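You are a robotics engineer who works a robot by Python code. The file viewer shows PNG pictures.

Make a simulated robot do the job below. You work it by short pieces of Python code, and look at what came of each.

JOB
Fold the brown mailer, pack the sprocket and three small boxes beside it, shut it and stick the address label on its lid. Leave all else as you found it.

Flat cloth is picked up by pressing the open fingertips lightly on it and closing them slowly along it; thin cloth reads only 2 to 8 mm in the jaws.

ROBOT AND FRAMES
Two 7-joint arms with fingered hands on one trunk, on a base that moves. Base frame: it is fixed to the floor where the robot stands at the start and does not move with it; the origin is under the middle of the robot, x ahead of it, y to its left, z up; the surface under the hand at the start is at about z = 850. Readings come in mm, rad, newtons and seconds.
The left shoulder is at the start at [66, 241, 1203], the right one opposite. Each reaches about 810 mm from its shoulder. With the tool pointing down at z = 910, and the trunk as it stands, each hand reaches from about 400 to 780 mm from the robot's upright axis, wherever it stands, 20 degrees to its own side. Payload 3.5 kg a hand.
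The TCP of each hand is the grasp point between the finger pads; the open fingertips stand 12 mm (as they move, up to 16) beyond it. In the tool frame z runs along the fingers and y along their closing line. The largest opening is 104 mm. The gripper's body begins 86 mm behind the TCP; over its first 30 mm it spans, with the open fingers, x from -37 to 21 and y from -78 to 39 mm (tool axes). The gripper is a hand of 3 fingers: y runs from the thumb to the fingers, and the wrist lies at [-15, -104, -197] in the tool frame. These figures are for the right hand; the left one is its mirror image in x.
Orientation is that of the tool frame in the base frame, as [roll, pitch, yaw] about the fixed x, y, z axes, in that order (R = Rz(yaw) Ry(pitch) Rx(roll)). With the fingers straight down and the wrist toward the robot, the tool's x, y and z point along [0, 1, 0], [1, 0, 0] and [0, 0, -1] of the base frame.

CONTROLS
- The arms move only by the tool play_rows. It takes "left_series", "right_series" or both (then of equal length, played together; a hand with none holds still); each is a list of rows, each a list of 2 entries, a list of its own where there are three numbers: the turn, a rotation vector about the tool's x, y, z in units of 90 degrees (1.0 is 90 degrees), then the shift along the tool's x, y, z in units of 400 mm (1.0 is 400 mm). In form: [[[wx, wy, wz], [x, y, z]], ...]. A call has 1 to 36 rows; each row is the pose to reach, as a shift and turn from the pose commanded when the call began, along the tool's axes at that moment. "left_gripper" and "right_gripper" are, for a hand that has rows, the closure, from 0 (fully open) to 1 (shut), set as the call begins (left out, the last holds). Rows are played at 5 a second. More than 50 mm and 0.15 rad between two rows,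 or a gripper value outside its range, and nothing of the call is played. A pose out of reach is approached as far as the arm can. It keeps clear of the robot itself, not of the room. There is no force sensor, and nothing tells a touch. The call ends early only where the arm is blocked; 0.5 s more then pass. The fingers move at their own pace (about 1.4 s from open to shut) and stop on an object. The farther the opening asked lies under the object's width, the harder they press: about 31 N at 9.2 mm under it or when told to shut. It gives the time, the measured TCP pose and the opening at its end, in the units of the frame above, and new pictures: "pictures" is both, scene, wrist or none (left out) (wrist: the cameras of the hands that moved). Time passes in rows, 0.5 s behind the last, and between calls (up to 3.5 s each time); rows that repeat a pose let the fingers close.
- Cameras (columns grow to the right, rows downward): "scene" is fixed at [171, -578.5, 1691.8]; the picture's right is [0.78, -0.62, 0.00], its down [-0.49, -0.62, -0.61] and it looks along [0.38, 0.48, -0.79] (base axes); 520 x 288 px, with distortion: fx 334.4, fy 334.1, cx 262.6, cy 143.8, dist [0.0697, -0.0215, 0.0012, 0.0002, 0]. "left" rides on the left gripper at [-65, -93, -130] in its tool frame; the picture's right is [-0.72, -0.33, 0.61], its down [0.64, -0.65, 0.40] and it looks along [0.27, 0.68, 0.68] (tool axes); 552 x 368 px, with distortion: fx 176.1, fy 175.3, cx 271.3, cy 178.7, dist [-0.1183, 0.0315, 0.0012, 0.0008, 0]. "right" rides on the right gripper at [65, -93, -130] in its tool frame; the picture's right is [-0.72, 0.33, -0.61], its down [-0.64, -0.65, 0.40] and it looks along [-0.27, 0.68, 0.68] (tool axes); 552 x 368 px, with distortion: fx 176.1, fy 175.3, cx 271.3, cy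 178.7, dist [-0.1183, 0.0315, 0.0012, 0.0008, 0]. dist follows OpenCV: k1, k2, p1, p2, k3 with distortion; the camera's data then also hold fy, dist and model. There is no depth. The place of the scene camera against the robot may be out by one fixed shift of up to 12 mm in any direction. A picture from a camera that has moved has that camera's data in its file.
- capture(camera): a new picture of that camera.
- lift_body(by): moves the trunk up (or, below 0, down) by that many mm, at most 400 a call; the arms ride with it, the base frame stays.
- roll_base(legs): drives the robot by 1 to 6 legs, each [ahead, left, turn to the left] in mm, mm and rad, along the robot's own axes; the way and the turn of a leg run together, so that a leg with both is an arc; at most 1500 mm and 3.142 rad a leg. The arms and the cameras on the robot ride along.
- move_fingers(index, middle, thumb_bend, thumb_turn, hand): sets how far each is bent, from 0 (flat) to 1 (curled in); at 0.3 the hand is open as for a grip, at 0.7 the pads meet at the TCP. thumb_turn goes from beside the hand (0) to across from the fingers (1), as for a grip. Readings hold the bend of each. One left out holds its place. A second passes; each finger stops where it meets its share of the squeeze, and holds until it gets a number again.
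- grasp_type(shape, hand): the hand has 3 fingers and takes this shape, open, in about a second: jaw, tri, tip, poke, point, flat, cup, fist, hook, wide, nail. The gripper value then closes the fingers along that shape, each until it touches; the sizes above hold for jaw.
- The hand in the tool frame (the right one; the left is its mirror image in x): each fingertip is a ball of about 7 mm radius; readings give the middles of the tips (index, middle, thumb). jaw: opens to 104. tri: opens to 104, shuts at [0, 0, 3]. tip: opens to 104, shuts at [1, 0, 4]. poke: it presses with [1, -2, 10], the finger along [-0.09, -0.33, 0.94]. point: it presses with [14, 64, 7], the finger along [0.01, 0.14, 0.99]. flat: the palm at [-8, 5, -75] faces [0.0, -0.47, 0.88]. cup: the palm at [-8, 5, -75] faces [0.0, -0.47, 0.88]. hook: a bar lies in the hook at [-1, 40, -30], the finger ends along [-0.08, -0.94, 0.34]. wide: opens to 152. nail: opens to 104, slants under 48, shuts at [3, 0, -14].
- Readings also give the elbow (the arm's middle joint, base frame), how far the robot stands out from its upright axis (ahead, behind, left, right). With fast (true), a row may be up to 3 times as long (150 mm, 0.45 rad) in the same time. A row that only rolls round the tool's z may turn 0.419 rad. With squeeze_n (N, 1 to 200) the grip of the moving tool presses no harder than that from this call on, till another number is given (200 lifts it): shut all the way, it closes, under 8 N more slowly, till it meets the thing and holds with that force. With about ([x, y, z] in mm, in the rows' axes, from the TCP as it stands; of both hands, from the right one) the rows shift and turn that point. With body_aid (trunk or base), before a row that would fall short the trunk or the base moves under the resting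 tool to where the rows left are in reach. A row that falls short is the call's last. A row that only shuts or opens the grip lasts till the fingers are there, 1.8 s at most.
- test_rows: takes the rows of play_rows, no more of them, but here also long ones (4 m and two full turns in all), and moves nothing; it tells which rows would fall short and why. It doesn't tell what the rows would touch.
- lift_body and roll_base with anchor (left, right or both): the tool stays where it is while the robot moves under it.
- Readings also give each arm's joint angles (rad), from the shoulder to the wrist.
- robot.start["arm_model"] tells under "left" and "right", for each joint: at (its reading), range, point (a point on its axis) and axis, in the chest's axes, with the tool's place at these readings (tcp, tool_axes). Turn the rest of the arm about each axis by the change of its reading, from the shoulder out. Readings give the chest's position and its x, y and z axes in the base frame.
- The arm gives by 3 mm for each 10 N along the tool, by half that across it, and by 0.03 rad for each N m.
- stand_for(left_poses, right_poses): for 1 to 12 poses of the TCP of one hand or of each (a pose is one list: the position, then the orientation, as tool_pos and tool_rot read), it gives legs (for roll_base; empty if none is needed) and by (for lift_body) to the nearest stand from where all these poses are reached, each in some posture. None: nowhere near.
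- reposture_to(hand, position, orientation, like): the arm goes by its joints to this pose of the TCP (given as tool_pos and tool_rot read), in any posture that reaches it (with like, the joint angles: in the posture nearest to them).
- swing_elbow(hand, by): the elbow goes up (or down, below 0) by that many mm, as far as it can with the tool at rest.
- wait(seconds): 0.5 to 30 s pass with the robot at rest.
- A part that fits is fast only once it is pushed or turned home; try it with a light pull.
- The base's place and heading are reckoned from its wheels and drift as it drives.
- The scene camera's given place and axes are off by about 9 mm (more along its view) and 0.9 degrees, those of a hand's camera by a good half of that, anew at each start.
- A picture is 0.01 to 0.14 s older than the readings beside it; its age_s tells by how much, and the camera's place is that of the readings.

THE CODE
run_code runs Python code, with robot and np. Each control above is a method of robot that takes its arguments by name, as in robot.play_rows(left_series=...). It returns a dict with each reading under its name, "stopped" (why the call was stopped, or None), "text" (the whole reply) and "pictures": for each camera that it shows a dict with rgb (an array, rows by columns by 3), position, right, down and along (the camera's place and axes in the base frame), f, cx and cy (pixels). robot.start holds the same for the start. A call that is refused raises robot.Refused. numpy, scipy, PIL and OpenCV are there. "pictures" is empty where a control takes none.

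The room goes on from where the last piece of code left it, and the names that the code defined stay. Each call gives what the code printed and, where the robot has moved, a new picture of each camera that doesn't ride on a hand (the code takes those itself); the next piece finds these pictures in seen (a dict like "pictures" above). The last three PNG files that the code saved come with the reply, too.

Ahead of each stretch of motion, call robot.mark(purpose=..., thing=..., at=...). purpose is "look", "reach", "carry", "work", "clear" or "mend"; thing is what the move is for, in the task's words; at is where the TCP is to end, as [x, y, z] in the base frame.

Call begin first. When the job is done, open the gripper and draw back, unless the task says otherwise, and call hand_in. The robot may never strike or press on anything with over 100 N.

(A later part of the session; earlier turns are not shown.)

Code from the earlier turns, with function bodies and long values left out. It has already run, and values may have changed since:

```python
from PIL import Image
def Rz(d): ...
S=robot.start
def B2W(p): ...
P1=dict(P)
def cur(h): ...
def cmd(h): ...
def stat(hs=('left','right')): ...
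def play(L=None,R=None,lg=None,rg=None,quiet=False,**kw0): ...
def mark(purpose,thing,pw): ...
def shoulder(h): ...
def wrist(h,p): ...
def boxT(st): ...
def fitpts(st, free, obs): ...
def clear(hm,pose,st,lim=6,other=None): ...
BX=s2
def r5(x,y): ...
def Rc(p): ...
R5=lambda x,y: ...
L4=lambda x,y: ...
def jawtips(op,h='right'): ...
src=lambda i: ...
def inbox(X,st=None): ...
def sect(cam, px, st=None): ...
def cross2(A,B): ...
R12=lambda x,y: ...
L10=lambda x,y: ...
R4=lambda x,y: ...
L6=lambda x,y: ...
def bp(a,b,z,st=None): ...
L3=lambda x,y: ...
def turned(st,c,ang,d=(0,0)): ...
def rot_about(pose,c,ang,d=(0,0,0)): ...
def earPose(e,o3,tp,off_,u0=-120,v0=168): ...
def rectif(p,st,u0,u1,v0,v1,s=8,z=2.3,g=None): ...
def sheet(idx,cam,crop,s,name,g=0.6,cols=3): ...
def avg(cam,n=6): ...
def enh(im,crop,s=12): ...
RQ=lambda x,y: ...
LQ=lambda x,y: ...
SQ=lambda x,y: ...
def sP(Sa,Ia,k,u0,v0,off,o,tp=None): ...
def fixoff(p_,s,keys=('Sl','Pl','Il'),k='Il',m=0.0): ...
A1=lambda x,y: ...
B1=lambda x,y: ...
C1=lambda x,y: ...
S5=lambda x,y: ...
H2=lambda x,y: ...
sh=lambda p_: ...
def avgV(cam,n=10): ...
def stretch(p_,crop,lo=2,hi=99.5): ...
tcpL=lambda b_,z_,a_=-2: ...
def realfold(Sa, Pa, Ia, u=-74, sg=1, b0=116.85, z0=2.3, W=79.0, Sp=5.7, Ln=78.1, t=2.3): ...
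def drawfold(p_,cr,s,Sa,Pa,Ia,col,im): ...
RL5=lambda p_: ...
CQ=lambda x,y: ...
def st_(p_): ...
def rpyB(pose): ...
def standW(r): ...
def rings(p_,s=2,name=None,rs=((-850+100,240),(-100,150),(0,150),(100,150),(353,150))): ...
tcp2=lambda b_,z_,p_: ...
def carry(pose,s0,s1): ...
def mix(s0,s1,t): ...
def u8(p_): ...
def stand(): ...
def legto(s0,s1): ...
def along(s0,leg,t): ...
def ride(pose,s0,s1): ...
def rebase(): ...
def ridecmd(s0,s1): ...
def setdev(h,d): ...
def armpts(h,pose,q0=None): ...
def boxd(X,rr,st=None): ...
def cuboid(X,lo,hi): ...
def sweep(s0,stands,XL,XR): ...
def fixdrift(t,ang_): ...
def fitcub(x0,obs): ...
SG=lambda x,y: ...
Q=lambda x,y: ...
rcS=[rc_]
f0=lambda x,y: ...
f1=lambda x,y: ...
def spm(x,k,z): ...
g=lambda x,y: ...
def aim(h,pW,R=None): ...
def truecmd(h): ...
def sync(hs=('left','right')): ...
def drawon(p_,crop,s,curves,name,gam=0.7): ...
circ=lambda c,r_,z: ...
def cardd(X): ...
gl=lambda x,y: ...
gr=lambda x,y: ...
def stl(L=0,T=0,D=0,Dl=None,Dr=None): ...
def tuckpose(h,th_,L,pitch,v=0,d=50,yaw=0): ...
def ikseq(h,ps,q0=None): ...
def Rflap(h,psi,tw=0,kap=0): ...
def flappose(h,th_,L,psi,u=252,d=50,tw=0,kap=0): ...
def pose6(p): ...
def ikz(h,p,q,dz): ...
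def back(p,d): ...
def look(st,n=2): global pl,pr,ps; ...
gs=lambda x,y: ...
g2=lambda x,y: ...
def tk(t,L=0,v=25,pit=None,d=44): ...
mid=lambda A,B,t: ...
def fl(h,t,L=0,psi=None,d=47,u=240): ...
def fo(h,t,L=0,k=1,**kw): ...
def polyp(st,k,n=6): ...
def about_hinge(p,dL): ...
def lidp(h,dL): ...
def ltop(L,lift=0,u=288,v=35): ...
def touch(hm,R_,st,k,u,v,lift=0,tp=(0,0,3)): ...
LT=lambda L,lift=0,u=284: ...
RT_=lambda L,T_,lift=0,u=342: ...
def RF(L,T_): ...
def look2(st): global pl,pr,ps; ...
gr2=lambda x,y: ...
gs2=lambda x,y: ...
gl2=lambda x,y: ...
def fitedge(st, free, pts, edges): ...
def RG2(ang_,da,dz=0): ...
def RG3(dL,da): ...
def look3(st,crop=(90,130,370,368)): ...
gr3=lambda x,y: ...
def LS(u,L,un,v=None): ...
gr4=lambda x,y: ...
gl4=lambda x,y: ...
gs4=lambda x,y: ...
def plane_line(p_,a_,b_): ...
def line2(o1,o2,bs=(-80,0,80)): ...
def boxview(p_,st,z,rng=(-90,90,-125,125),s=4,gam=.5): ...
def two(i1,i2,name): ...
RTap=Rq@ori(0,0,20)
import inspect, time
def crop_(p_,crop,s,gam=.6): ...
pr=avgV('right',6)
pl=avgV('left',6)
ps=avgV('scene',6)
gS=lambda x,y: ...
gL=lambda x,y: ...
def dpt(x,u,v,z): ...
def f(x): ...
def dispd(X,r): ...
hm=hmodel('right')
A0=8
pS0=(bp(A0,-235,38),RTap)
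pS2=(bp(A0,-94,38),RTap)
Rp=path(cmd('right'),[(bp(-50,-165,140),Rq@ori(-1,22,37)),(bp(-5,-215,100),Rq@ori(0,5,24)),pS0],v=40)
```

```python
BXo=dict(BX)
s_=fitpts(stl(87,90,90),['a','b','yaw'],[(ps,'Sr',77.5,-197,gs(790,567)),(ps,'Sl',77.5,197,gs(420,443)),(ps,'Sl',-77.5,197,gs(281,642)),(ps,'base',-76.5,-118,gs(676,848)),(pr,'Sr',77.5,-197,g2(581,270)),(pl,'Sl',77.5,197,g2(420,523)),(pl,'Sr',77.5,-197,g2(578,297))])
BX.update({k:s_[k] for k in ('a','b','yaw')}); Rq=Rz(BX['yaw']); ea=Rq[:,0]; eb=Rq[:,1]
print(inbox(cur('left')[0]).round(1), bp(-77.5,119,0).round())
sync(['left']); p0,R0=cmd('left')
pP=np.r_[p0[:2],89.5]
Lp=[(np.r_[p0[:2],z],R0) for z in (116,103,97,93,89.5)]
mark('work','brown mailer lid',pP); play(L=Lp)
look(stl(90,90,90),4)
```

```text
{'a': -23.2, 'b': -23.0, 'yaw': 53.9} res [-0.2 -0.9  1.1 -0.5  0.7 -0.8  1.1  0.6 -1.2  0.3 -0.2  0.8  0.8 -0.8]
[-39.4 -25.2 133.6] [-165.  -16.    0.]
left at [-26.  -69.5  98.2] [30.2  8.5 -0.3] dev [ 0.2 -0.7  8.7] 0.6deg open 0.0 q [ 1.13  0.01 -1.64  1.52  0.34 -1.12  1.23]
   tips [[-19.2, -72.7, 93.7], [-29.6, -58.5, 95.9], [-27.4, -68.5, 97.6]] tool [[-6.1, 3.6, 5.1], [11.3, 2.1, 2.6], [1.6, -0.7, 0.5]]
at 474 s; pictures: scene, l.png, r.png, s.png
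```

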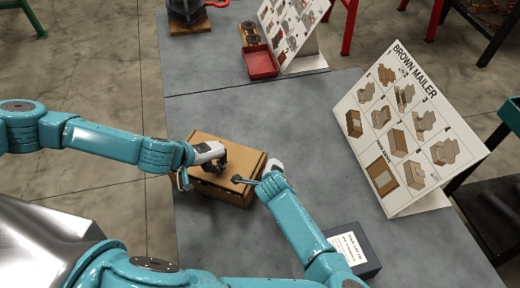

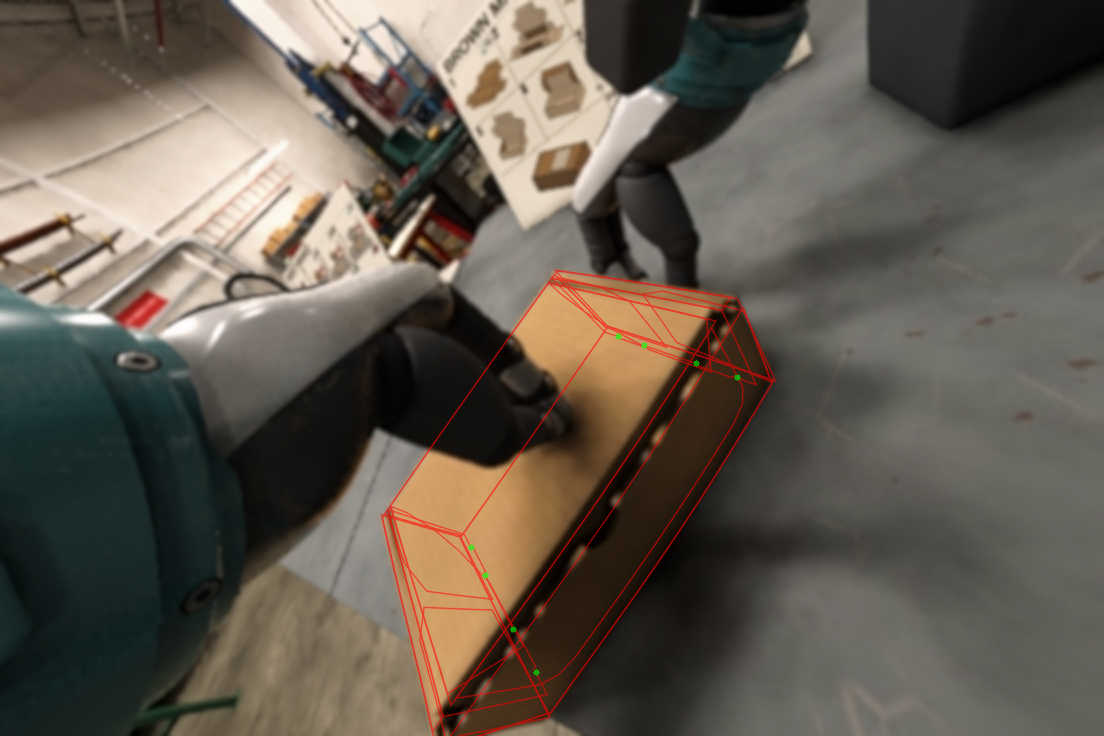

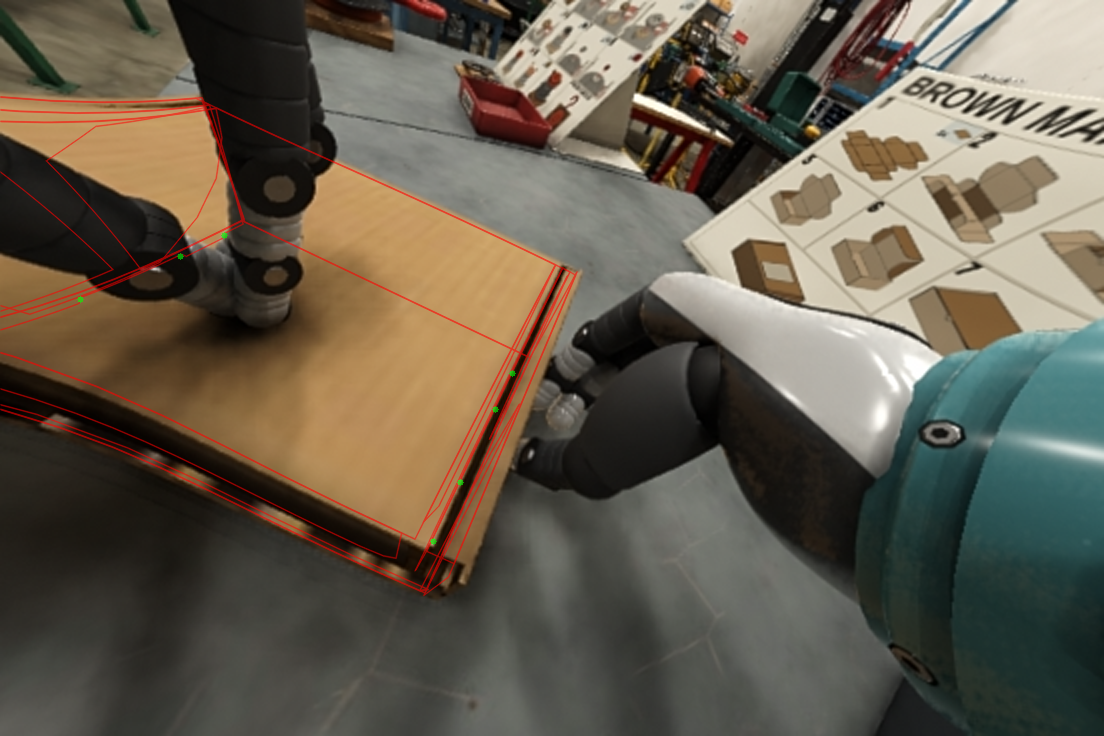

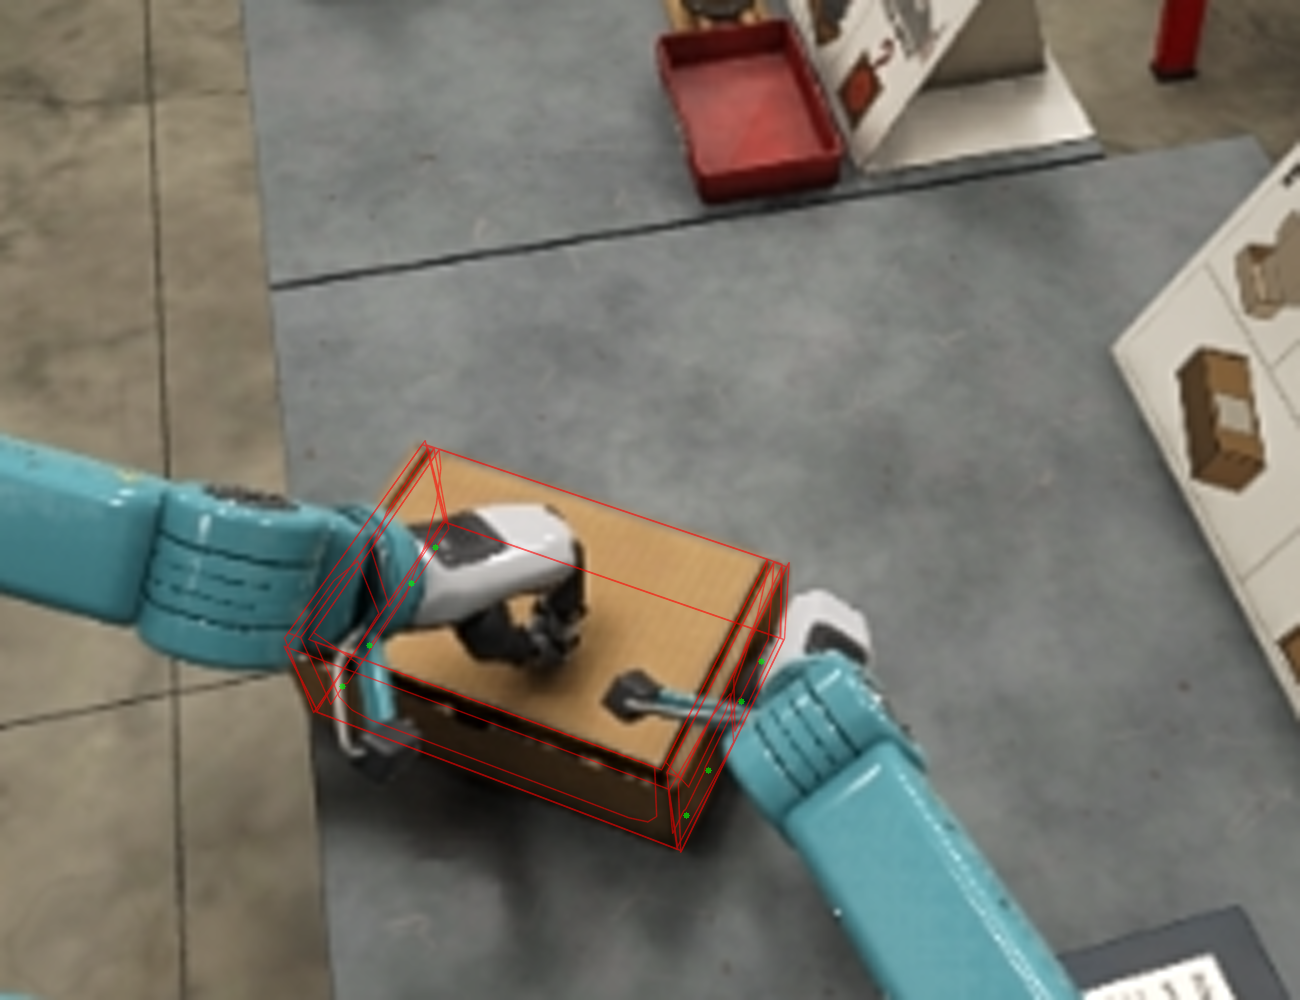

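```python
import os,glob
fs=sorted(glob.glob('*.png'),key=os.path.getmtime); print([(f_,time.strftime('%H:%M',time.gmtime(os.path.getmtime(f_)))) for f_ in fs])
ks=list(globals().keys()); i0=max(0,len(ks)-330)
for k in ks[i0:]:
    v=globals()[k]
    if callable(v): continue
    if isinstance(v,dict) and 'rgb' in v: print(k,'PIC',np.asarray(v['rgb']).shape,np.round(v['position'])); continue
    s=repr(v if not isinstance(v,np.ndarray) else (np.round(v,1).tolist() if v.size<13 and v.dtype.kind=='f' else v.shape)).replace('\n','')
    if len(s)<170: print(k,s)
```

```text
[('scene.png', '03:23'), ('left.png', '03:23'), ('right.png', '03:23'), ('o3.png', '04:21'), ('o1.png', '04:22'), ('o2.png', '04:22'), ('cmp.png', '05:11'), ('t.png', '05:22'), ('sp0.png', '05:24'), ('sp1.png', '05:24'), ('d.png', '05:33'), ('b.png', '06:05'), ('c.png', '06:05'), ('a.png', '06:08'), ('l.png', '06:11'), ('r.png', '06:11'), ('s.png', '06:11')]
i_ np.int64(17)
j_ np.int64(54)
Rq [[0.6, -0.8, 0.0], [0.8, 0.6, 0.0], [0.0, 0.0, 1.0]]
JH [[-6.0, 35.5, 4.5], [11.0, 35.5, 4.5], [0.0, -36.5, 3.0]]
e [1.3558595093975496, 1.355859509397602]
off_ 8.6
p_ [531.4, -481.9, 12.5]
c_ [105.8, -107.5, 166.4]
JN [[-6.0, 5.8, 3.9], [6.5, 2.0, 2.0], [-0.9, -0.1, 2.0]]
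midN [0.2, 3.9, 3.0]
Rs [[1.0, 0.2, 0.2], [0.2, -0.9, -0.3], [0.1, 0.3, -0.9]]
im <PIL.Image.Image image mode=RGB size=1440x1200 at 0x7FE092B1CF50>
hp_ (780, 720)
prof (780,)
vv (780,)
m_ (780,)
oy 780
ox 720
v_ 283
bs [3, 6, 7.2, 8.2, 9, 9.7, 10.3, 10.8, 11.2]
idx [30, 31, 32, 33, 34, 35]
J6 [[-6.0, 28.0, 4.5], [11.0, 28.0, 4.5], [0.0, -29.0, 3.0]]
db np.float64(2.251433381776522)
A_ (368, 552, 3)
DR [6.5, -2.7, 15.0]
JNr [[6.0, 5.8, 3.9], [-6.5, 2.0, 2.0], [0.9, -0.1, 2.0]]
midR [0.1, 2.6, 2.6]
F_ 90
ab (-76.5, -118)
b_ (560, 612)
yaw_ 65
Rh [[-1.0, 0.1, 0.0], [0.1, 1.0, 0.2], [0.0, 0.2, -1.0]]
J66 [[-6.0, 40.0, 4.5], [11.0, 40.0, 4.5], [0.0, -41.0, 3.0]]
m66 [2.5, 40.0, 4.5]
q0 [0.0, 0.3, -0.5, 1.8, 0, 0.6, 0.5]
qa [1.4, 0.5, -1.6, 2.0, 0.9, -0.6, 0.3]
qb [-0.6, 0.3, 0.0, 1.7, 2.6, -0.8, -2.5]
t 97
io <module 'io' (frozen)>
pr_ [410.5, -371.7, -2.2]
base_ (720, 720, 3)
os <module 'os' (frozen)>
nm 'left leg foot2'
px (345, 390)
i0 409
ax [-381.5, 93.1, 0.0]
i5 120
pr2 PIC (368, 552, 3) [-167. -119.  119.]
ts (44, 53, 62, 71, 79, 85, 89)
rc_ PIC (368, 552, 3) [ 293. -409.  208.]
lc_ PIC (368, 552, 3) [ -69. -123.  240.]
sc_ PIC (288, 520, 3) [ -37. -578.  854.]
qq [0.3, 1.5, -0.2, 0.0, 0.9, -1.0, 0.9]
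leg [149.12593976218076, 137.24007635486046, -0.6312179598046321]
J80 [[-6.0, 49.0, 4.5], [11.0, 49.0, 4.5], [0.0, -50.0, 3.0]]
red0 [464.0, 235.0, 12.0]
sN [-375.2, -381.9, 59.7]
Rg [[-0.8, 0.7, -0.0], [0.7, 0.8, 0.0], [0.0, -0.0, -1.0]]
pts3 (6, 3)
Ri [[1.0, 0.0, 0.0], [-0.0, 1.0, -0.0], [-0.0, 0.0, 1.0]]
DISP ((165, -392, 0), (322, -256, 70))
XL (75, 3)
rL (75,)
XR (75, 3)
rR (75,)
legs [[0.12993062031754127, -150.79469051864208, 0.8838999587124758], [-181.91639234569516, -302.86754293978265, 0.8028514559173916]]
pr0 PIC (368, 552, 3) [-103. -299.  197.]
sc0 PIC (288, 520, 3) [ -36. -578.  854.]
bl [529.5, -485.7, 18.5, 51.5, 51.3, 13.6]
y0 258
z 780
zb 8
SPK [376.6, -344.7, 0.0]
Rc_l [[-0.7, 0.7, 0.0], [0.7, 0.7, 0.0], [0.0, 0.0, -1.0]]
Rr_ [[-0.8, 0.7, -0.0], [0.7, 0.8, 0.0], [0.0, -0.0, -1.0]]
pT [373.9, -342.5, 45.4]
RT [[-1.0, 0.1, 0.0], [0.1, 1.0, 0.0], [0.0, 0.0, -1.0]]
RG [[-0.7, -0.7, 0.0], [-0.7, 0.7, 0.0], [0.0, 0.0, -1.0]]
dl [0.6, 1.4, 8.9]
dr [7.2, -5.0, 14.5]
l_ [166.0, 14.0, -9.0]
c1 {}
c2 {}
dd np.float64(207.54399619643976)
BLU [531.0, -483.2, 0.0]
yaw 25
T_ 104
Rw [[-0.7, -0.7, 0.0], [-0.7, 0.7, -0.0], [-0.0, -0.0, -1.0]]
RBl [[-0.3, 1.0, 0.1], [1.0, 0.3, 0.0], [0.0, 0.1, -1.0]]
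pB [531.4, -481.0, 12.7]
cs [(1, 1), (1, -1), (-1, -1), (-1, 1), (1, 1)]
cn [[25.5, 22.3, 0.9], [25.0, -28.7, -1.6]]
cB [-0.2, -2.9, -0.3]
rl -6
out [('wrist-T', 17, ('T', 20)), ('wrist-T', 10, ('T', 13)), ('wrist-L', 6, ('L', 9)), ('wrist-L', 6, ('L', 9))]
aa 34
RB2 [[-0.8, -0.6, 0.0], [-0.6, 0.8, 0.1], [-0.1, 0.1, -1.0]]
RS [[-1.0, 0.1, 0.0], [0.1, 1.0, 0.0], [0.0, 0.0, -1.0]]
pS [375.5, -343.9, 12.0]
cS [-3.6, 2.8, -2.4]
RS2 [[-0.7, 0.7, 0.0], [0.7, 0.7, 0.0], [0.0, 0.0, -1.0]]
tS [44.9, -99.5, 0.0]
old PIC (288, 520, 3) [ -37. -578.  854.]
p_before PIC (368, 552, 3) [ 301. -432.  142.]
Xs (60, 3)
kap 10
seqF ((0, 0, 52, 16), (30, 0, 56, 6), (60, 0, 60, 3), (93, 0, 64, 8), (93, 20, 64, 8), (93, 42, 64, 8))
tw 20
op 8
el [328.4, -602.2, 1159.2]
w_ 369
pos (-72, 0, 75)
TW 12
KAP 20
pl0 PIC (368, 552, 3) [ -93. -175.  211.]
ql [1.3, -0.0, -1.4, 1.5, 0.5, -1.3, 1.1]
qr [0.4, 1.1, -0.8, 1.9, 0.5, -0.7, 1.2]
er np.float64(1.3867090748043165e-05)
Rt [[-0.6, -0.8, -0.3], [-0.7, 0.6, -0.4], [0.5, 0.0, -0.9]]
tt [142.6, 117.9, 6.3]
OFF {'left': array([ 0., -4.,  0.]), 'right': array([0., 0., 0.])}
HG [56.1, 12.6, 79.6]
eb [-0.8, 0.6, 0.0]
t_ [[114.9, -107.0, 172.8], [110.3, -112.6, 158.6], [98.9, -105.3, 167.2]]
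Rc2 [[-0.1, 0.9, 0.4], [0.4, -0.3, 0.9], [0.9, 0.2, -0.3]]
ds (25, 31, 37, 42)
RLt [[-0.6, 0.8, 0.0], [0.8, 0.6, 0.0], [0.0, 0.0, -1.0]]
thbL [0.0, -8.0, 3.0]
ea [0.6, 0.8, 0.0]
shutL [[-8.4, 2.1, 4.5], [11.7, 0.8, 2.1], [-0.5, -3.9, 1.6]]
shutR [[8.4, 2.1, 4.5], [-11.7, 0.8, 2.1], [0.5, -3.9, 1.6]]
RRt [[-0.3, 0.9, 0.1], [0.5, 0.1, 0.9], [0.8, 0.3, -0.5]]
RLp [[-0.5, 0.9, 0.1], [0.9, 0.5, 0.1], [0.0, 0.1, -1.0]]
Rr0 [[-0.5, 0.8, -0.0], [0.4, 0.3, 0.9], [0.7, 0.4, -0.5]]
piv [-14.9, -121.7, 127.1]
tipb [-74.7, -0.0, 79.5]
L0 60.8
lcL [164.5, 11.7, -12.4]
Rl0 [[-0.5, 0.9, 0.1], [0.9, 0.5, 0.1], [-0.0, 0.1, -1.0]]
RR1 [[-0.5, 0.8, -0.0], [0.4, 0.3, 0.9], [0.7, 0.4, -0.5]]
RTap [[-0.7, 0.6, -0.3], [0.6, 0.8, 0.2], [0.3, 0.0, -0.9]]
DISPc ((140, -405, 0), (302, -262, 73))
ps0 PIC (288, 520, 3) [ -37. -578.  854.]
A <PIL.Image.Image image mode=RGB size=1440x600 at 0x7FE092B1FD90>
B <PIL.Image.Image image mode=RGB size=1440x600 at 0x7FE092B1E210>
DX [184.6, -346.4, 3.1, 106.6, 117.3, 70.7, -34.6, 81.7, 77.4, 1.2]
prA PIC (368, 552, 3) [ 120. -254.  182.]
plA PIC (368, 552, 3) [ -92. -177.  249.]
psA PIC (288, 520, 3) [ -37. -578.  854.]
pP [-26.2, -68.8, 89.5]
at 474 s; pictures: none, as the robot has not moved
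```

View /tmp/b.png

```text
The path /tmp/b.png does not exist. Please provide a valid path.
```

```python
print(os.getcwd())
for f_ in ('b','c','d'): Image.open(f_+'.png').copy().save('v_'+f_+'.png'); print(Image.open(f_+'.png').size)
def walk(v,n,d=0):
    if isinstance(v,dict):
        if 'rgb' in v: print(n,np.round(v['position'])); return
        if d<2:
            for k,x in list(v.items())[:200]: walk(x,n+'[%r]'%(k,),d+1)
    elif isinstance(v,(list,tuple)) and d<2:
        for i,x in enumerate(v[:200]): walk(x,n+'[%d]'%i,d+1)
for k,v in list(globals().items()):
    if not k.startswith('__'): walk(v,k)
```

```text
/workdir/runs/start0
(1500, 1080)
(1500, 1080)
(1560, 864)
seen['scene'] [ 171. -578. 1692.]
P['scene'] [ 171. -578. 1692.]
P['left'] [ 288. -194. 1063.]
P['right'] [ 392. -220. 1033.]
P1['scene'] [ 171. -578. 1692.]
P1['left'] [ 305.  -82. 1357.]
P1['right'] [   8. -237. 1217.]
OBS[0][1] [ 171. -578. 1692.]
OBS[1][1] [ 235. -342. 1217.]
OBS[2][1] [ 443.  -75. 1357.]
OBS[3][1] [   8. -237. 1217.]
OBS[4][1] [ 305.  -82. 1357.]
OBS[5][1] [ 171. -578. 1692.]
OBS[6][1] [ 235. -342. 1217.]
OBS[7][1] [ 443.  -75. 1357.]
OBS[8][1] [   8. -237. 1217.]
OBS[9][1] [ 305.  -82. 1357.]
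OBS[10][1] [ 171. -578. 1692.]
OBS[11][1] [ 235. -342. 1217.]
OBS[12][1] [ 443.  -75. 1357.]
OBS[13][1] [   8. -237. 1217.]
OBS[14][1] [ 305.  -82. 1357.]
OBS[15][1] [ 171. -578. 1692.]
OBS[16][1] [ 235. -342. 1217.]
OBS[17][1] [ 443.  -75. 1357.]
OBS[18][1] [   8. -237. 1217.]
OBS[19][1] [ 305.  -82. 1357.]
OBS[20][1] [ 171. -578. 1692.]
OBS[21][1] [ 235. -342. 1217.]
OBS[22][1] [ 443.  -75. 1357.]
OBS[23][1] [   8. -237. 1217.]
OBS[24][1] [ 305.  -82. 1357.]
OBS[25][1] [ 171. -578. 1692.]
OBS[26][1] [ 235. -342. 1217.]
OBS[27][1] [ 443.  -75. 1357.]
OBS[28][1] [   8. -237. 1217.]
OBS[29][1] [ 305.  -82. 1357.]
OBS[30][1] [ 171. -578. 1692.]
OBS[31][1] [ 443.  -75. 1357.]
OBS[32][1] [ 305.  -82. 1357.]
OBS[33][1] [ 171. -578. 1692.]
OBS[34][1] [ 235. -342. 1217.]
OBS[35][1] [   8. -237. 1217.]
OBS[36][1] [ 305.  -82. 1357.]
OBS[37][1] [ 171. -578. 1692.]
OBS[38][1] [ 235. -342. 1217.]
OBS[39][1] [   8. -237. 1217.]
OBS[40][1] [ 305.  -82. 1357.]
OBS[41][1] [ 171. -578. 1692.]
OBS[42][1] [ 443.  -75. 1357.]
OBS[43][1] [ 305.  -82. 1357.]
OBS[44][1] [ 171. -578. 1692.]
OBS[45][1] [   8. -237. 1217.]
OBS[46][1] [ 305.  -82. 1357.]
OBS[47][1] [ 171. -578. 1692.]
OBS[48][1] [   8. -237. 1217.]
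OBS[49][1] [ 305.  -82. 1357.]
OBS[50][1] [ 171. -578. 1692.]
OBS[51][1] [ 235. -342. 1217.]
OBS[52][1] [ 443.  -75. 1357.]
OBS[53][1] [   8. -237. 1217.]
OBS[54][1] [ 305.  -82. 1357.]
OBS[55][1] [ 171. -578. 1692.]
OBS[56][1] [ 443.  -75. 1357.]
OBS[57][1] [ 235. -342. 1217.]
OBS[58][1] [ 305.  -82. 1357.]
OBS[59][1] [ 171. -578. 1692.]
OBS[60][1] [ 235. -342. 1217.]
OBS[61][1] [   8. -237. 1217.]
OBS[62][1] [ 305.  -82. 1357.]
OBS[63][1] [459.  78. 994.]
OBS[64][1] [459.  78. 994.]
OBS[65][1] [459.  78. 994.]
OBS[66][1] [459.  78. 994.]
OBS[67][1] [459.  78. 994.]
OBS[68][1] [459.  78. 994.]
l[0]['scene'] [ 171. -578. 1692.]
l[0]['left'] [ 289. -192. 1062.]
l[0]['right'] [ 231. -296. 1047.]
l[3]['scene'] [ -37. -578.  854.]
l[3]['left'] [ -93. -175.  211.]
l[3]['right'] [-103. -299.  197.]
V['scene'] [ -37. -578.  854.]
V['left'] [ -93. -177.  212.]
V['right'] [  13. -163.  185.]
pl [ -93. -177.  212.]
pr [  13. -163.  185.]
P2['scene'] [ 171. -578. 1692.]
P2['left'] [459.  78. 994.]
P2['right'] [   7. -237. 1217.]
V2['scene'] [ -36. -577.  850.]
V2['left'] [-48. 136. 141.]
V2['right'] [-333. -334.  368.]
Vr [-333. -334.  368.]
Pr [   8. -237. 1217.]
TOBS[0][0] [459.  78. 994.]
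TOBS[1][0] [459.  78. 994.]
TOBS[2][0] [459.  78. 994.]
TOBS[3][0] [   8. -237. 1217.]
TOBS[4][0] [   8. -237. 1217.]
TOBS[5][0] [   8. -237. 1217.]
TOBS[6][0] [   7. -237. 1217.]
TOBS[7][0] [   7. -237. 1217.]
TOBS[8][0] [ 171. -578. 1692.]
TOBS[9][0] [ 171. -578. 1692.]
Vk['scene'] [ -36. -578.  854.]
Vk['left'] [-303.   89.   64.]
Vk['right'] [  -5. -309.   81.]
sc [ -36. -578.  854.]
rc [-183. -205.  198.]
obs[0][0] [ -93. -175.  211.]
obs[1][0] [ -37. -578.  854.]
obsL[0][0] [-220.   37.  189.]
obsL[1][0] [-220.   37.  189.]
obsL[2][0] [-220.   37.  189.]
obsL[3][0] [-220.   37.  189.]
obsL[4][0] [-220.   37.  189.]
obsL[5][0] [-220.   37.  189.]
L_ [-212.   62.  185.]
obsR[0][0] [-161. -121.  197.]
obsR[1][0] [-161. -121.  197.]
obsR[2][0] [-161. -121.  197.]
obsR[3][0] [-161. -121.  197.]
obsR[4][0] [-161. -121.  197.]
obsR[5][0] [-161. -121.  197.]
obsR[6][0] [-161. -121.  197.]
obsR[7][0] [-161. -121.  197.]
obsR[8][0] [-161. -121.  197.]
obsR[9][0] [-161. -121.  197.]
obsR[10][0] [-161. -121.  197.]
obsR[11][0] [-161. -121.  197.]
ps [ -37. -578.  854.]
C_ [ -36. -578.  854.]
obsC[0][0] [ -36. -578.  854.]
obsC[1][0] [ -36. -578.  854.]
obsC[2][0] [ -36. -578.  854.]
obsC[3][0] [ -36. -578.  854.]
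obsC[4][0] [ -36. -578.  854.]
obsC[5][0] [ -36. -578.  854.]
obsC[6][0] [ -36. -578.  854.]
obsC[7][0] [ -36. -578.  854.]
q_ [ 397. -443.  199.]
pr2 [-167. -119.  119.]
rc_ [ 293. -409.  208.]
lc_ [ -69. -123.  240.]
sc_ [ -37. -578.  854.]
pr0 [-103. -299.  197.]
sc0 [ -36. -578.  854.]
rcS[0] [ 293. -409.  208.]
rcS[1] [ 306. -405.  143.]
rcS[2] [ 306. -405.  143.]
rcS[3] [ 397. -443.  199.]
rcS[4] [ 301. -502.  202.]
old [ -37. -578.  854.]
p_before [ 301. -432.  142.]
pl0 [ -93. -175.  211.]
ps0 [ -37. -578.  854.]
prA [ 120. -254.  182.]
plA [ -92. -177.  249.]
psA [ -37. -578.  854.]
at 474 s; pictures: v_b.png, v_c.png, v_d.png
```

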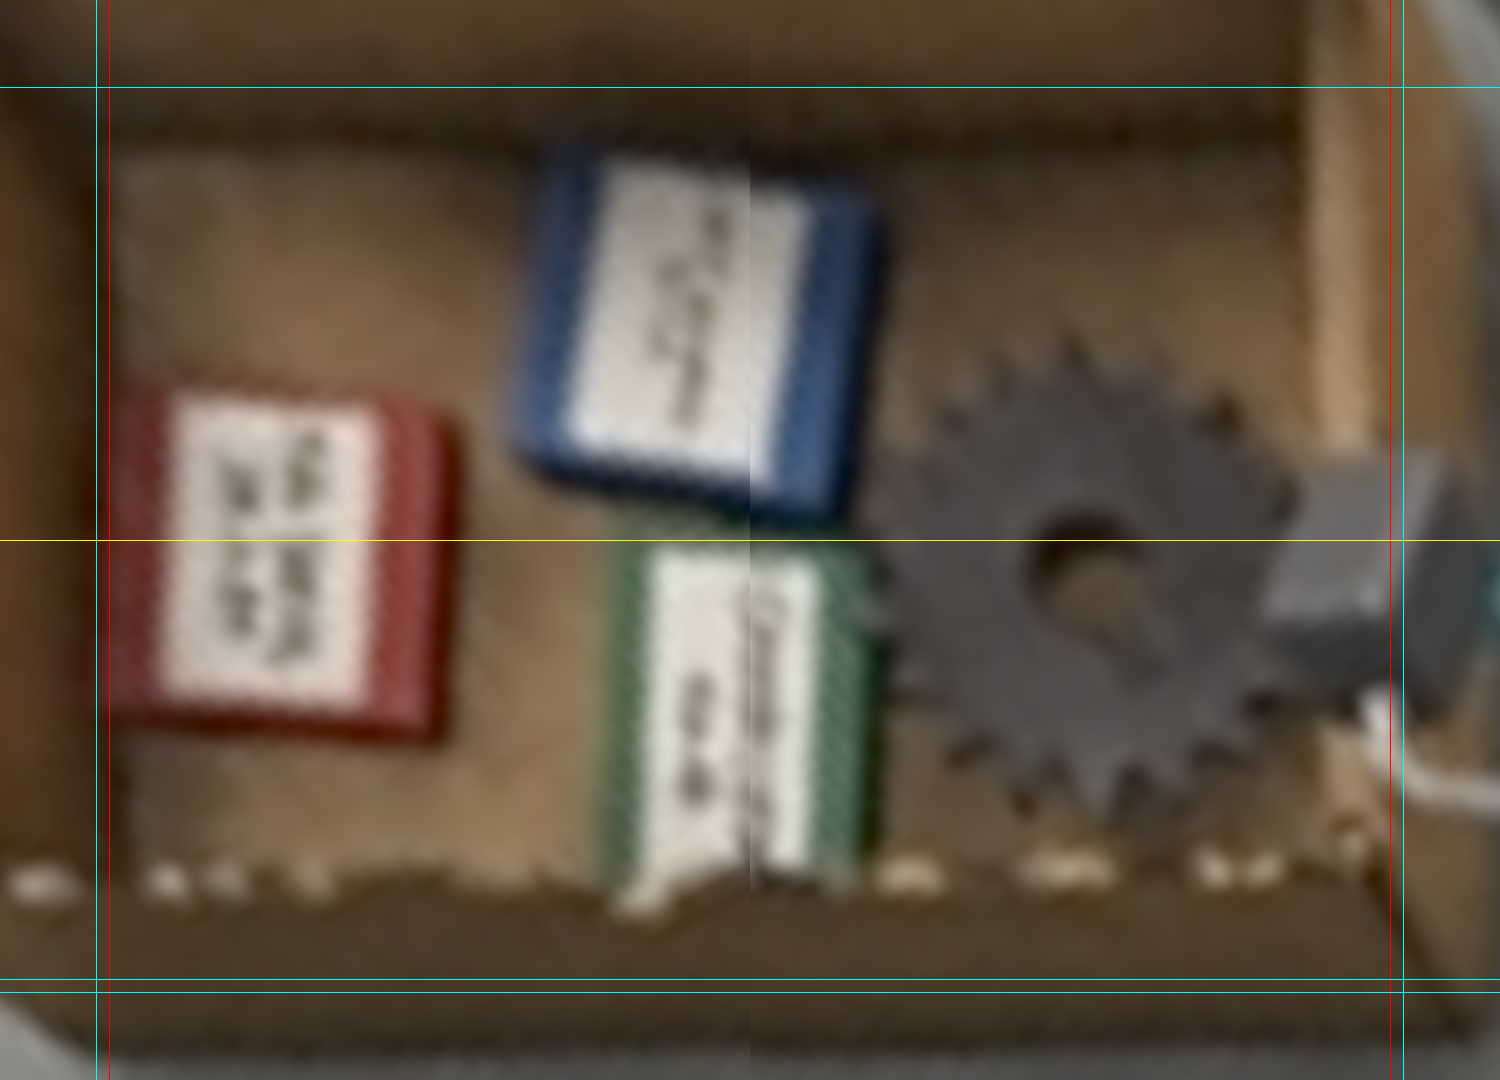

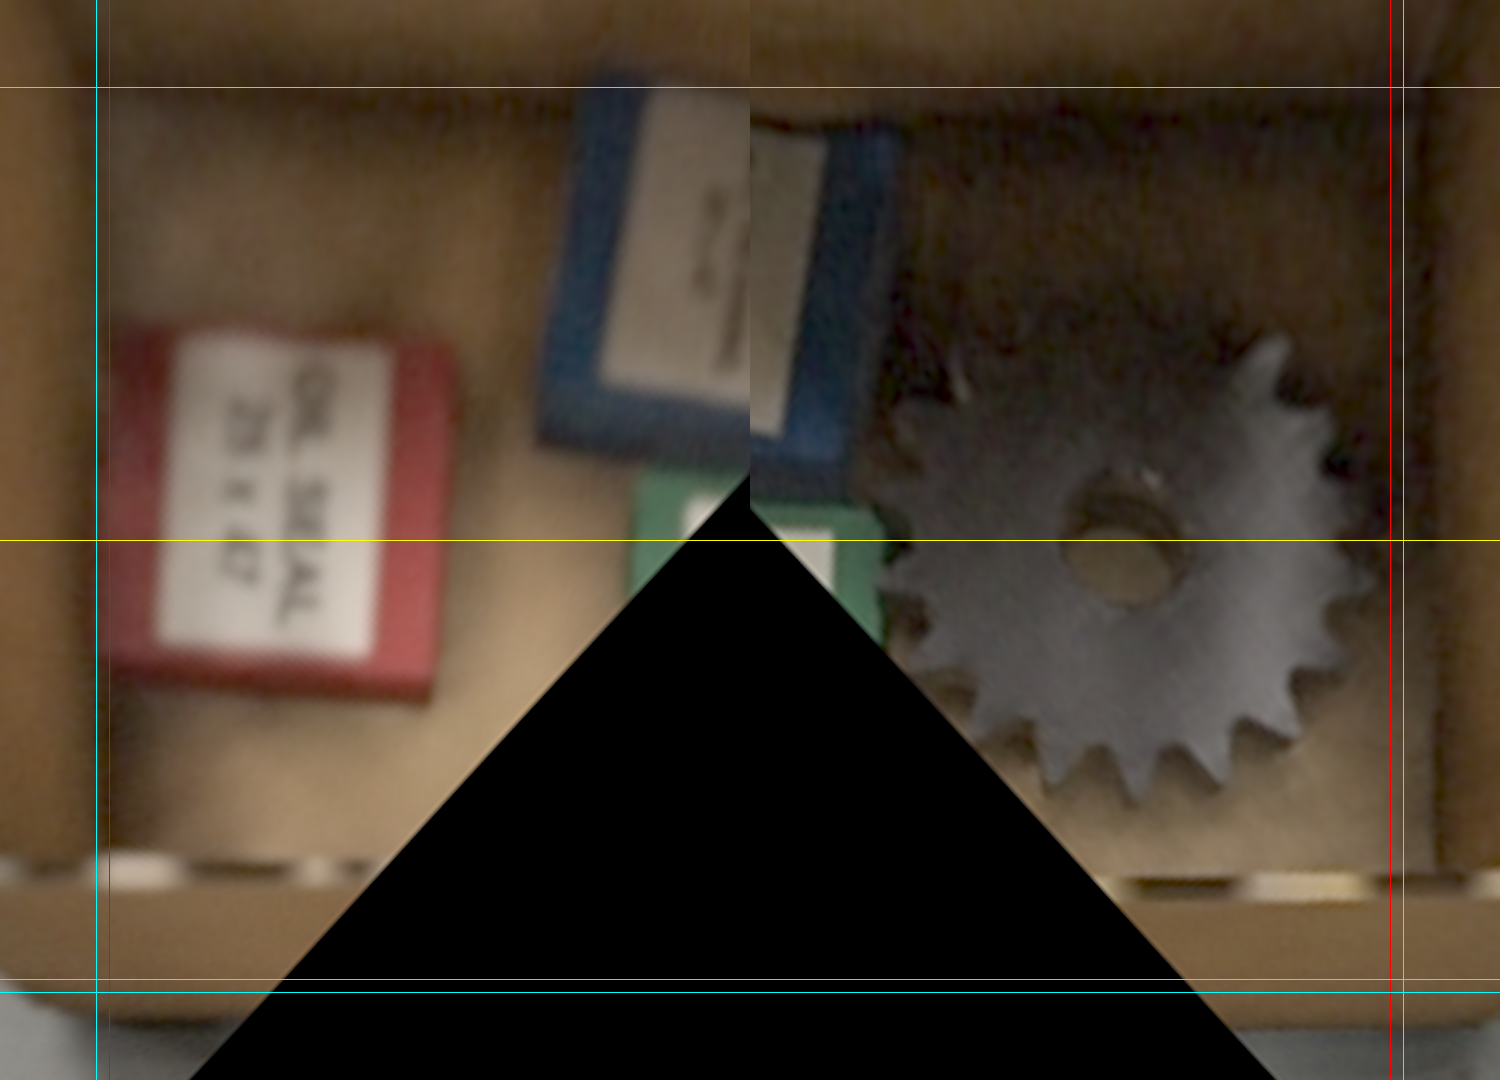

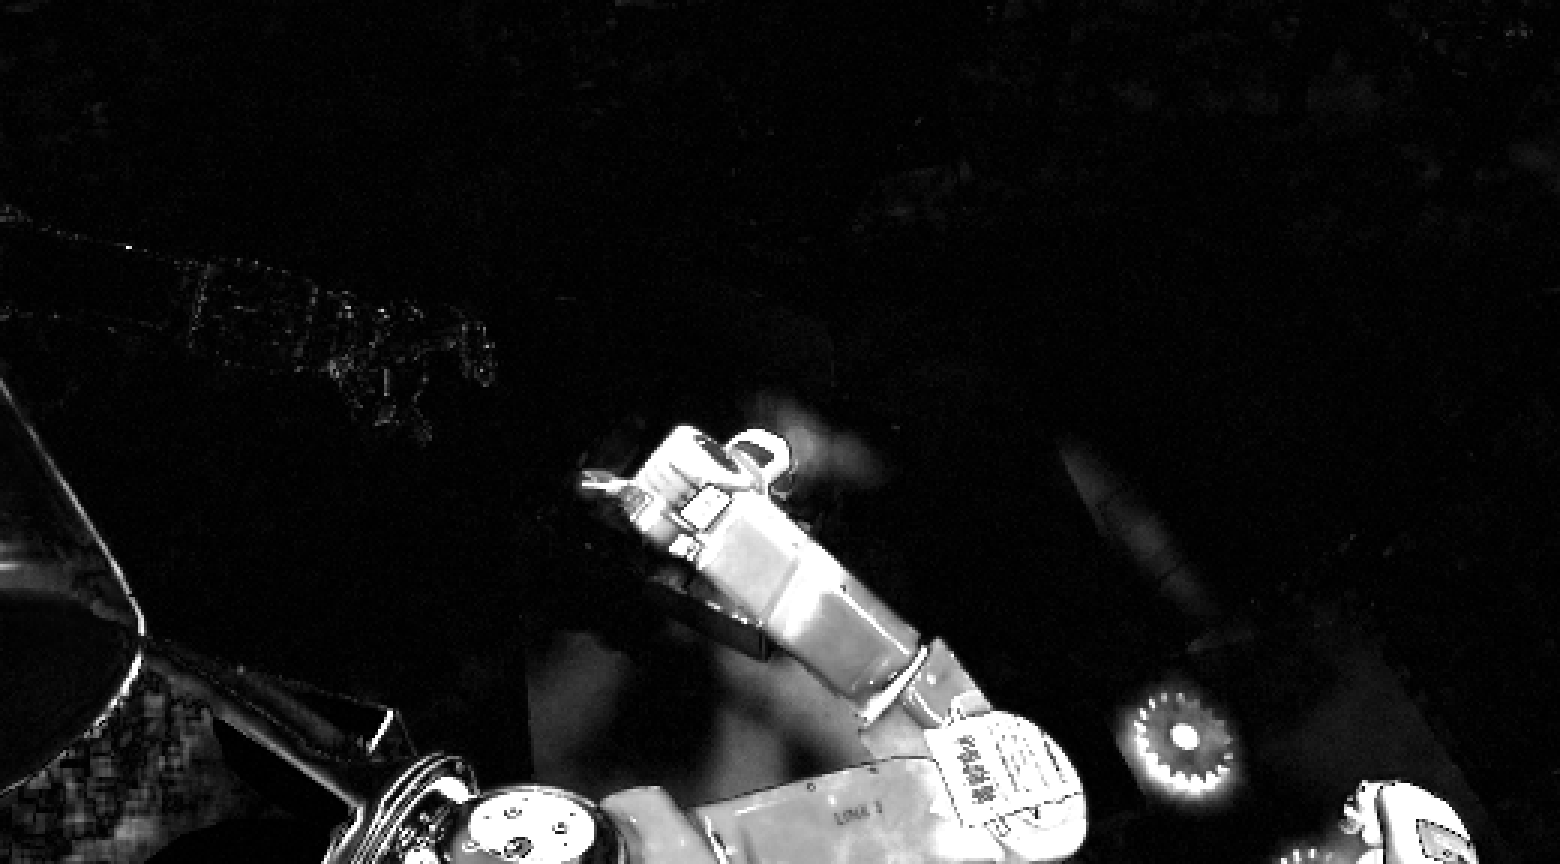

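```python
for k in ks[:i0]:
    v=globals().get(k)
    if callable(v) or k.startswith('__') or inspect.ismodule(v): continue
    if isinstance(v,dict) and 'rgb' in v: continue
    s=repr(v if not isinstance(v,np.ndarray) else (np.round(v,1).tolist() if v.size<9 and v.dtype.kind=='f' else v.shape)).replace('\n','')
    if len(s)<260 and not isinstance(v,(int,float,str)) and not (isinstance(v,np.ndarray) and v.size>=9): print(k,s)
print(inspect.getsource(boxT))
crop_(P1['scene'],(200,20,460,288),5,.8).save('a.png'); crop_(rcS[1],(150,100,400,330),5,.7).save('b2.png'); crop_(rcS[4],(0,0,552,368),3,.7).save('c2.png')
```

```text
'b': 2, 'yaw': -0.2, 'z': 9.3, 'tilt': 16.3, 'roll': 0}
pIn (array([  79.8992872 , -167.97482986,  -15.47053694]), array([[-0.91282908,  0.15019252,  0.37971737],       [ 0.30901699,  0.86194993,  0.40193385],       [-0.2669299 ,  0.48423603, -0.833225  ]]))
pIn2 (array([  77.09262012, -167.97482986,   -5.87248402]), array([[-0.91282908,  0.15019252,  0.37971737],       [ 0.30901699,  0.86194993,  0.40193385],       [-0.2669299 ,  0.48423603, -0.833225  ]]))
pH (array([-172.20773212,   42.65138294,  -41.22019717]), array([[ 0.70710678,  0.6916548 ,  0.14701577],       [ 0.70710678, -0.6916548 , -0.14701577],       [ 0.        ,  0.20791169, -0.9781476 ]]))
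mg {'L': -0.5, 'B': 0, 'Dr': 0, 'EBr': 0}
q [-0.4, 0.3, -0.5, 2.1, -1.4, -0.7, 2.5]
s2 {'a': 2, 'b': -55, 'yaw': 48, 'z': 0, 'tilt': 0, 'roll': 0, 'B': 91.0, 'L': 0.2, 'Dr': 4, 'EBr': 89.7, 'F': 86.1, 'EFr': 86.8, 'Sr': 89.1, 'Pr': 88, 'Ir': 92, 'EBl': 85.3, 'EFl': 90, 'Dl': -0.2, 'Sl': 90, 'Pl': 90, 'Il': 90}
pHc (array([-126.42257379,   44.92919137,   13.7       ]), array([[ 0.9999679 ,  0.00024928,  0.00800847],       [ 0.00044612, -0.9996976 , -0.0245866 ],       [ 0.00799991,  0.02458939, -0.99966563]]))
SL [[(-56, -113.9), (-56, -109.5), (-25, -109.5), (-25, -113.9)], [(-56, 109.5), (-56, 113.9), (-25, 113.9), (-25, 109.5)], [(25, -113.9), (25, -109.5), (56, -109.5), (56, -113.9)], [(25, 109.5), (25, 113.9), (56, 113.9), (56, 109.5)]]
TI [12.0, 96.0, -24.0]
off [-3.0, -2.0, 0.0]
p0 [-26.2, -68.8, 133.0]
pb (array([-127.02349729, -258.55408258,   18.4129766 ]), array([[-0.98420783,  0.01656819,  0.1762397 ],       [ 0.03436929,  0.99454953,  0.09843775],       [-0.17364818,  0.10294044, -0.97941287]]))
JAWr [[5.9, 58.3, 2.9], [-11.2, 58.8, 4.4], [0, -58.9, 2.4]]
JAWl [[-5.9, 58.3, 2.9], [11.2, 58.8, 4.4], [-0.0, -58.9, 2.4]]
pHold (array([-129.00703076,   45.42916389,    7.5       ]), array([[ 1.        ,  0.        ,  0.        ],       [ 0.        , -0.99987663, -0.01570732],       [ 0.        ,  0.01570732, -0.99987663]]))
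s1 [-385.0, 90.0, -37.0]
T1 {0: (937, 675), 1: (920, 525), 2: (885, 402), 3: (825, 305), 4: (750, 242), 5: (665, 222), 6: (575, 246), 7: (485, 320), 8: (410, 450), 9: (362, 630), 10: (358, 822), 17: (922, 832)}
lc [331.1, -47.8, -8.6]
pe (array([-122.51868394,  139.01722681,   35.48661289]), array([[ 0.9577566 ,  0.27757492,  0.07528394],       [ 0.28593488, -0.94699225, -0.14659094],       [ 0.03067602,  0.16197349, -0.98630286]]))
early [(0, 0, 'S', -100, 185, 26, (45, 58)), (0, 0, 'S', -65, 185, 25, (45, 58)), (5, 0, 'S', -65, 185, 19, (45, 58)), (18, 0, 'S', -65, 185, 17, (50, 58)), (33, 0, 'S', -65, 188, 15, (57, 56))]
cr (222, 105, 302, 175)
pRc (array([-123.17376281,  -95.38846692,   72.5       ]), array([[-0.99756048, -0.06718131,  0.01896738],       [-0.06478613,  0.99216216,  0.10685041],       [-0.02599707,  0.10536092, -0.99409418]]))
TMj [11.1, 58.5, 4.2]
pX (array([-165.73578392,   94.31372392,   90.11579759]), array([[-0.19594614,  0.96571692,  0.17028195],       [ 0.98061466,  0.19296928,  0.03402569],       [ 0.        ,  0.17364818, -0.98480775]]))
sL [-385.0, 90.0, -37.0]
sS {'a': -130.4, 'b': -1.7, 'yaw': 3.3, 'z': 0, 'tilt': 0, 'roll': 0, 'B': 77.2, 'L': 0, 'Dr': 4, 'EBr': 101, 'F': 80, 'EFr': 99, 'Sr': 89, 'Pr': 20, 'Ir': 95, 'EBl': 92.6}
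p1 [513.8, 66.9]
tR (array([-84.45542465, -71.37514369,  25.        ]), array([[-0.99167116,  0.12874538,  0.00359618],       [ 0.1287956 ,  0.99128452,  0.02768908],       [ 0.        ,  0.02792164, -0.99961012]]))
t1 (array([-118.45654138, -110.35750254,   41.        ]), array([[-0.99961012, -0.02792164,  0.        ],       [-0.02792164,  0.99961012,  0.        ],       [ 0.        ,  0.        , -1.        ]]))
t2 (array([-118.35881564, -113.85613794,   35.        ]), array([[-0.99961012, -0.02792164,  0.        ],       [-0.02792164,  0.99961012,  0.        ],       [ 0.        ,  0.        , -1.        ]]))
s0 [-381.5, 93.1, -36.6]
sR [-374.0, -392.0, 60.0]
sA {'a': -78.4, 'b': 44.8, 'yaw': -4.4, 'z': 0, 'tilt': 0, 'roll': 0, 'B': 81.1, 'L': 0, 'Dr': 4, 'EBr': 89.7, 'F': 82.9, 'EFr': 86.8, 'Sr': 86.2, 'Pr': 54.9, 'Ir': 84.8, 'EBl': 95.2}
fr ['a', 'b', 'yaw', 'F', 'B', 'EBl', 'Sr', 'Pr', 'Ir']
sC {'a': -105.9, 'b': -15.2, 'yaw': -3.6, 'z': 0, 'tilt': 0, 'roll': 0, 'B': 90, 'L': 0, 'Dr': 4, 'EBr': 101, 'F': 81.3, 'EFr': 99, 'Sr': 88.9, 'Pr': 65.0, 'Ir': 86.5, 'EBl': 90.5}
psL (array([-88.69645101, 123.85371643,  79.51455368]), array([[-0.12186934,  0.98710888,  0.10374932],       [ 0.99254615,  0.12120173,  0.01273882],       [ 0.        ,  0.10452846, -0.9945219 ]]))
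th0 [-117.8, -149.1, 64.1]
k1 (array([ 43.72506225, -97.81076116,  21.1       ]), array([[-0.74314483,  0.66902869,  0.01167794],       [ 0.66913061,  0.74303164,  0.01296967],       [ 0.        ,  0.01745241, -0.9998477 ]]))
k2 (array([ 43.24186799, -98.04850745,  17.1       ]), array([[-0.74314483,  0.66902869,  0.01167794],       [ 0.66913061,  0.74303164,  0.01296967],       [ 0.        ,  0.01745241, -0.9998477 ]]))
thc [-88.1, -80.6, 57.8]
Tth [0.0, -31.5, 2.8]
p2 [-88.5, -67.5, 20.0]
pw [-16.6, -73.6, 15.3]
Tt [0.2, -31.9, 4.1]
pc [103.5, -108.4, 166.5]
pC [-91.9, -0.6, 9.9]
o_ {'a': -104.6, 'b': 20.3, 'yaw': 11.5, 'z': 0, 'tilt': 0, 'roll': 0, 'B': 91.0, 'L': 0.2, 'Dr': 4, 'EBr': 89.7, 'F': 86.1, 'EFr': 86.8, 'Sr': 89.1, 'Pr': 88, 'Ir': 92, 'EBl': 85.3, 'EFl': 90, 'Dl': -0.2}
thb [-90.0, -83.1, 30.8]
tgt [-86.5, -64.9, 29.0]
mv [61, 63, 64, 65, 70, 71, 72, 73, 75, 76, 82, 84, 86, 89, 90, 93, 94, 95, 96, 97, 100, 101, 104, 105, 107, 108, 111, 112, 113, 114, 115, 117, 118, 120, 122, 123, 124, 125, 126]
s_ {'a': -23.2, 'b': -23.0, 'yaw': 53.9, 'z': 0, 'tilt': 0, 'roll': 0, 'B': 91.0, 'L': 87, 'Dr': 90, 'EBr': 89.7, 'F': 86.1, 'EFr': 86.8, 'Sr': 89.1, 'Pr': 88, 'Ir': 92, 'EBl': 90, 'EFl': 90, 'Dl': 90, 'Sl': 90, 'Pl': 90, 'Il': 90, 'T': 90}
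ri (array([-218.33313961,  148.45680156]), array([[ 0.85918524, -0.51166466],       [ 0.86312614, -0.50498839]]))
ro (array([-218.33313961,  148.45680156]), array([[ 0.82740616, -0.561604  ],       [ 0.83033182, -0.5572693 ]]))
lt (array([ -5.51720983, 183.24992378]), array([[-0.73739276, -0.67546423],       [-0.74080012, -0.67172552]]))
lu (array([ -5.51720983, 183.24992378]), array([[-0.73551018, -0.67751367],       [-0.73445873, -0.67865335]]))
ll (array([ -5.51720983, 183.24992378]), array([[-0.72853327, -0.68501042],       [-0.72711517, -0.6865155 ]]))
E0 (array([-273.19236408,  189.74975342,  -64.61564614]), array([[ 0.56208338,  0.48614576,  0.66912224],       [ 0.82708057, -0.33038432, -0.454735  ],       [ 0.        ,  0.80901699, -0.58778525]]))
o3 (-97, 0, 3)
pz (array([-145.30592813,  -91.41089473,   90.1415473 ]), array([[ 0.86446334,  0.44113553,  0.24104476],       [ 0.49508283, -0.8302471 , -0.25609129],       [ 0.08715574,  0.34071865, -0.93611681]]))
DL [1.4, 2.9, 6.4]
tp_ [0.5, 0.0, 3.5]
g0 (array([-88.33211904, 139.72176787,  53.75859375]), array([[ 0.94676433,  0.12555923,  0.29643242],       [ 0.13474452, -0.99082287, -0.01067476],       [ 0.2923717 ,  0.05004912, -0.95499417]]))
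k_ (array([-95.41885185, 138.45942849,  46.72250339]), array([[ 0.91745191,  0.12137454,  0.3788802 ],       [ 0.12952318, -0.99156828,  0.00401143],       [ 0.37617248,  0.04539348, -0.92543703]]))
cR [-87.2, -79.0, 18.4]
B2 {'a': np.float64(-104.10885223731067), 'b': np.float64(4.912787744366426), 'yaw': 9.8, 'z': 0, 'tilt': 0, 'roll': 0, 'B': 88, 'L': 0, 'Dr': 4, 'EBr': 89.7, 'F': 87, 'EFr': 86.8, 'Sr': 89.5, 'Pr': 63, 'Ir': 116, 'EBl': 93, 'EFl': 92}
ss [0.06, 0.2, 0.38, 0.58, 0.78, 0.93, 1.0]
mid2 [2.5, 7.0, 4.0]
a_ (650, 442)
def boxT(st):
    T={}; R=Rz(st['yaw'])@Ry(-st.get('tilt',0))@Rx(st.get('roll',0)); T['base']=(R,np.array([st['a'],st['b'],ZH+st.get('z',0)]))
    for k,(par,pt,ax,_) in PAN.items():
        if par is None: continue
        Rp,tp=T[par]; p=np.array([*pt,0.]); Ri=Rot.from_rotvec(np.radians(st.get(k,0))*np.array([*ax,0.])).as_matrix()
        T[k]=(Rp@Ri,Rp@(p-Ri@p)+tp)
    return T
at 474 s; pictures: a.png, b2.png, c2.png
```

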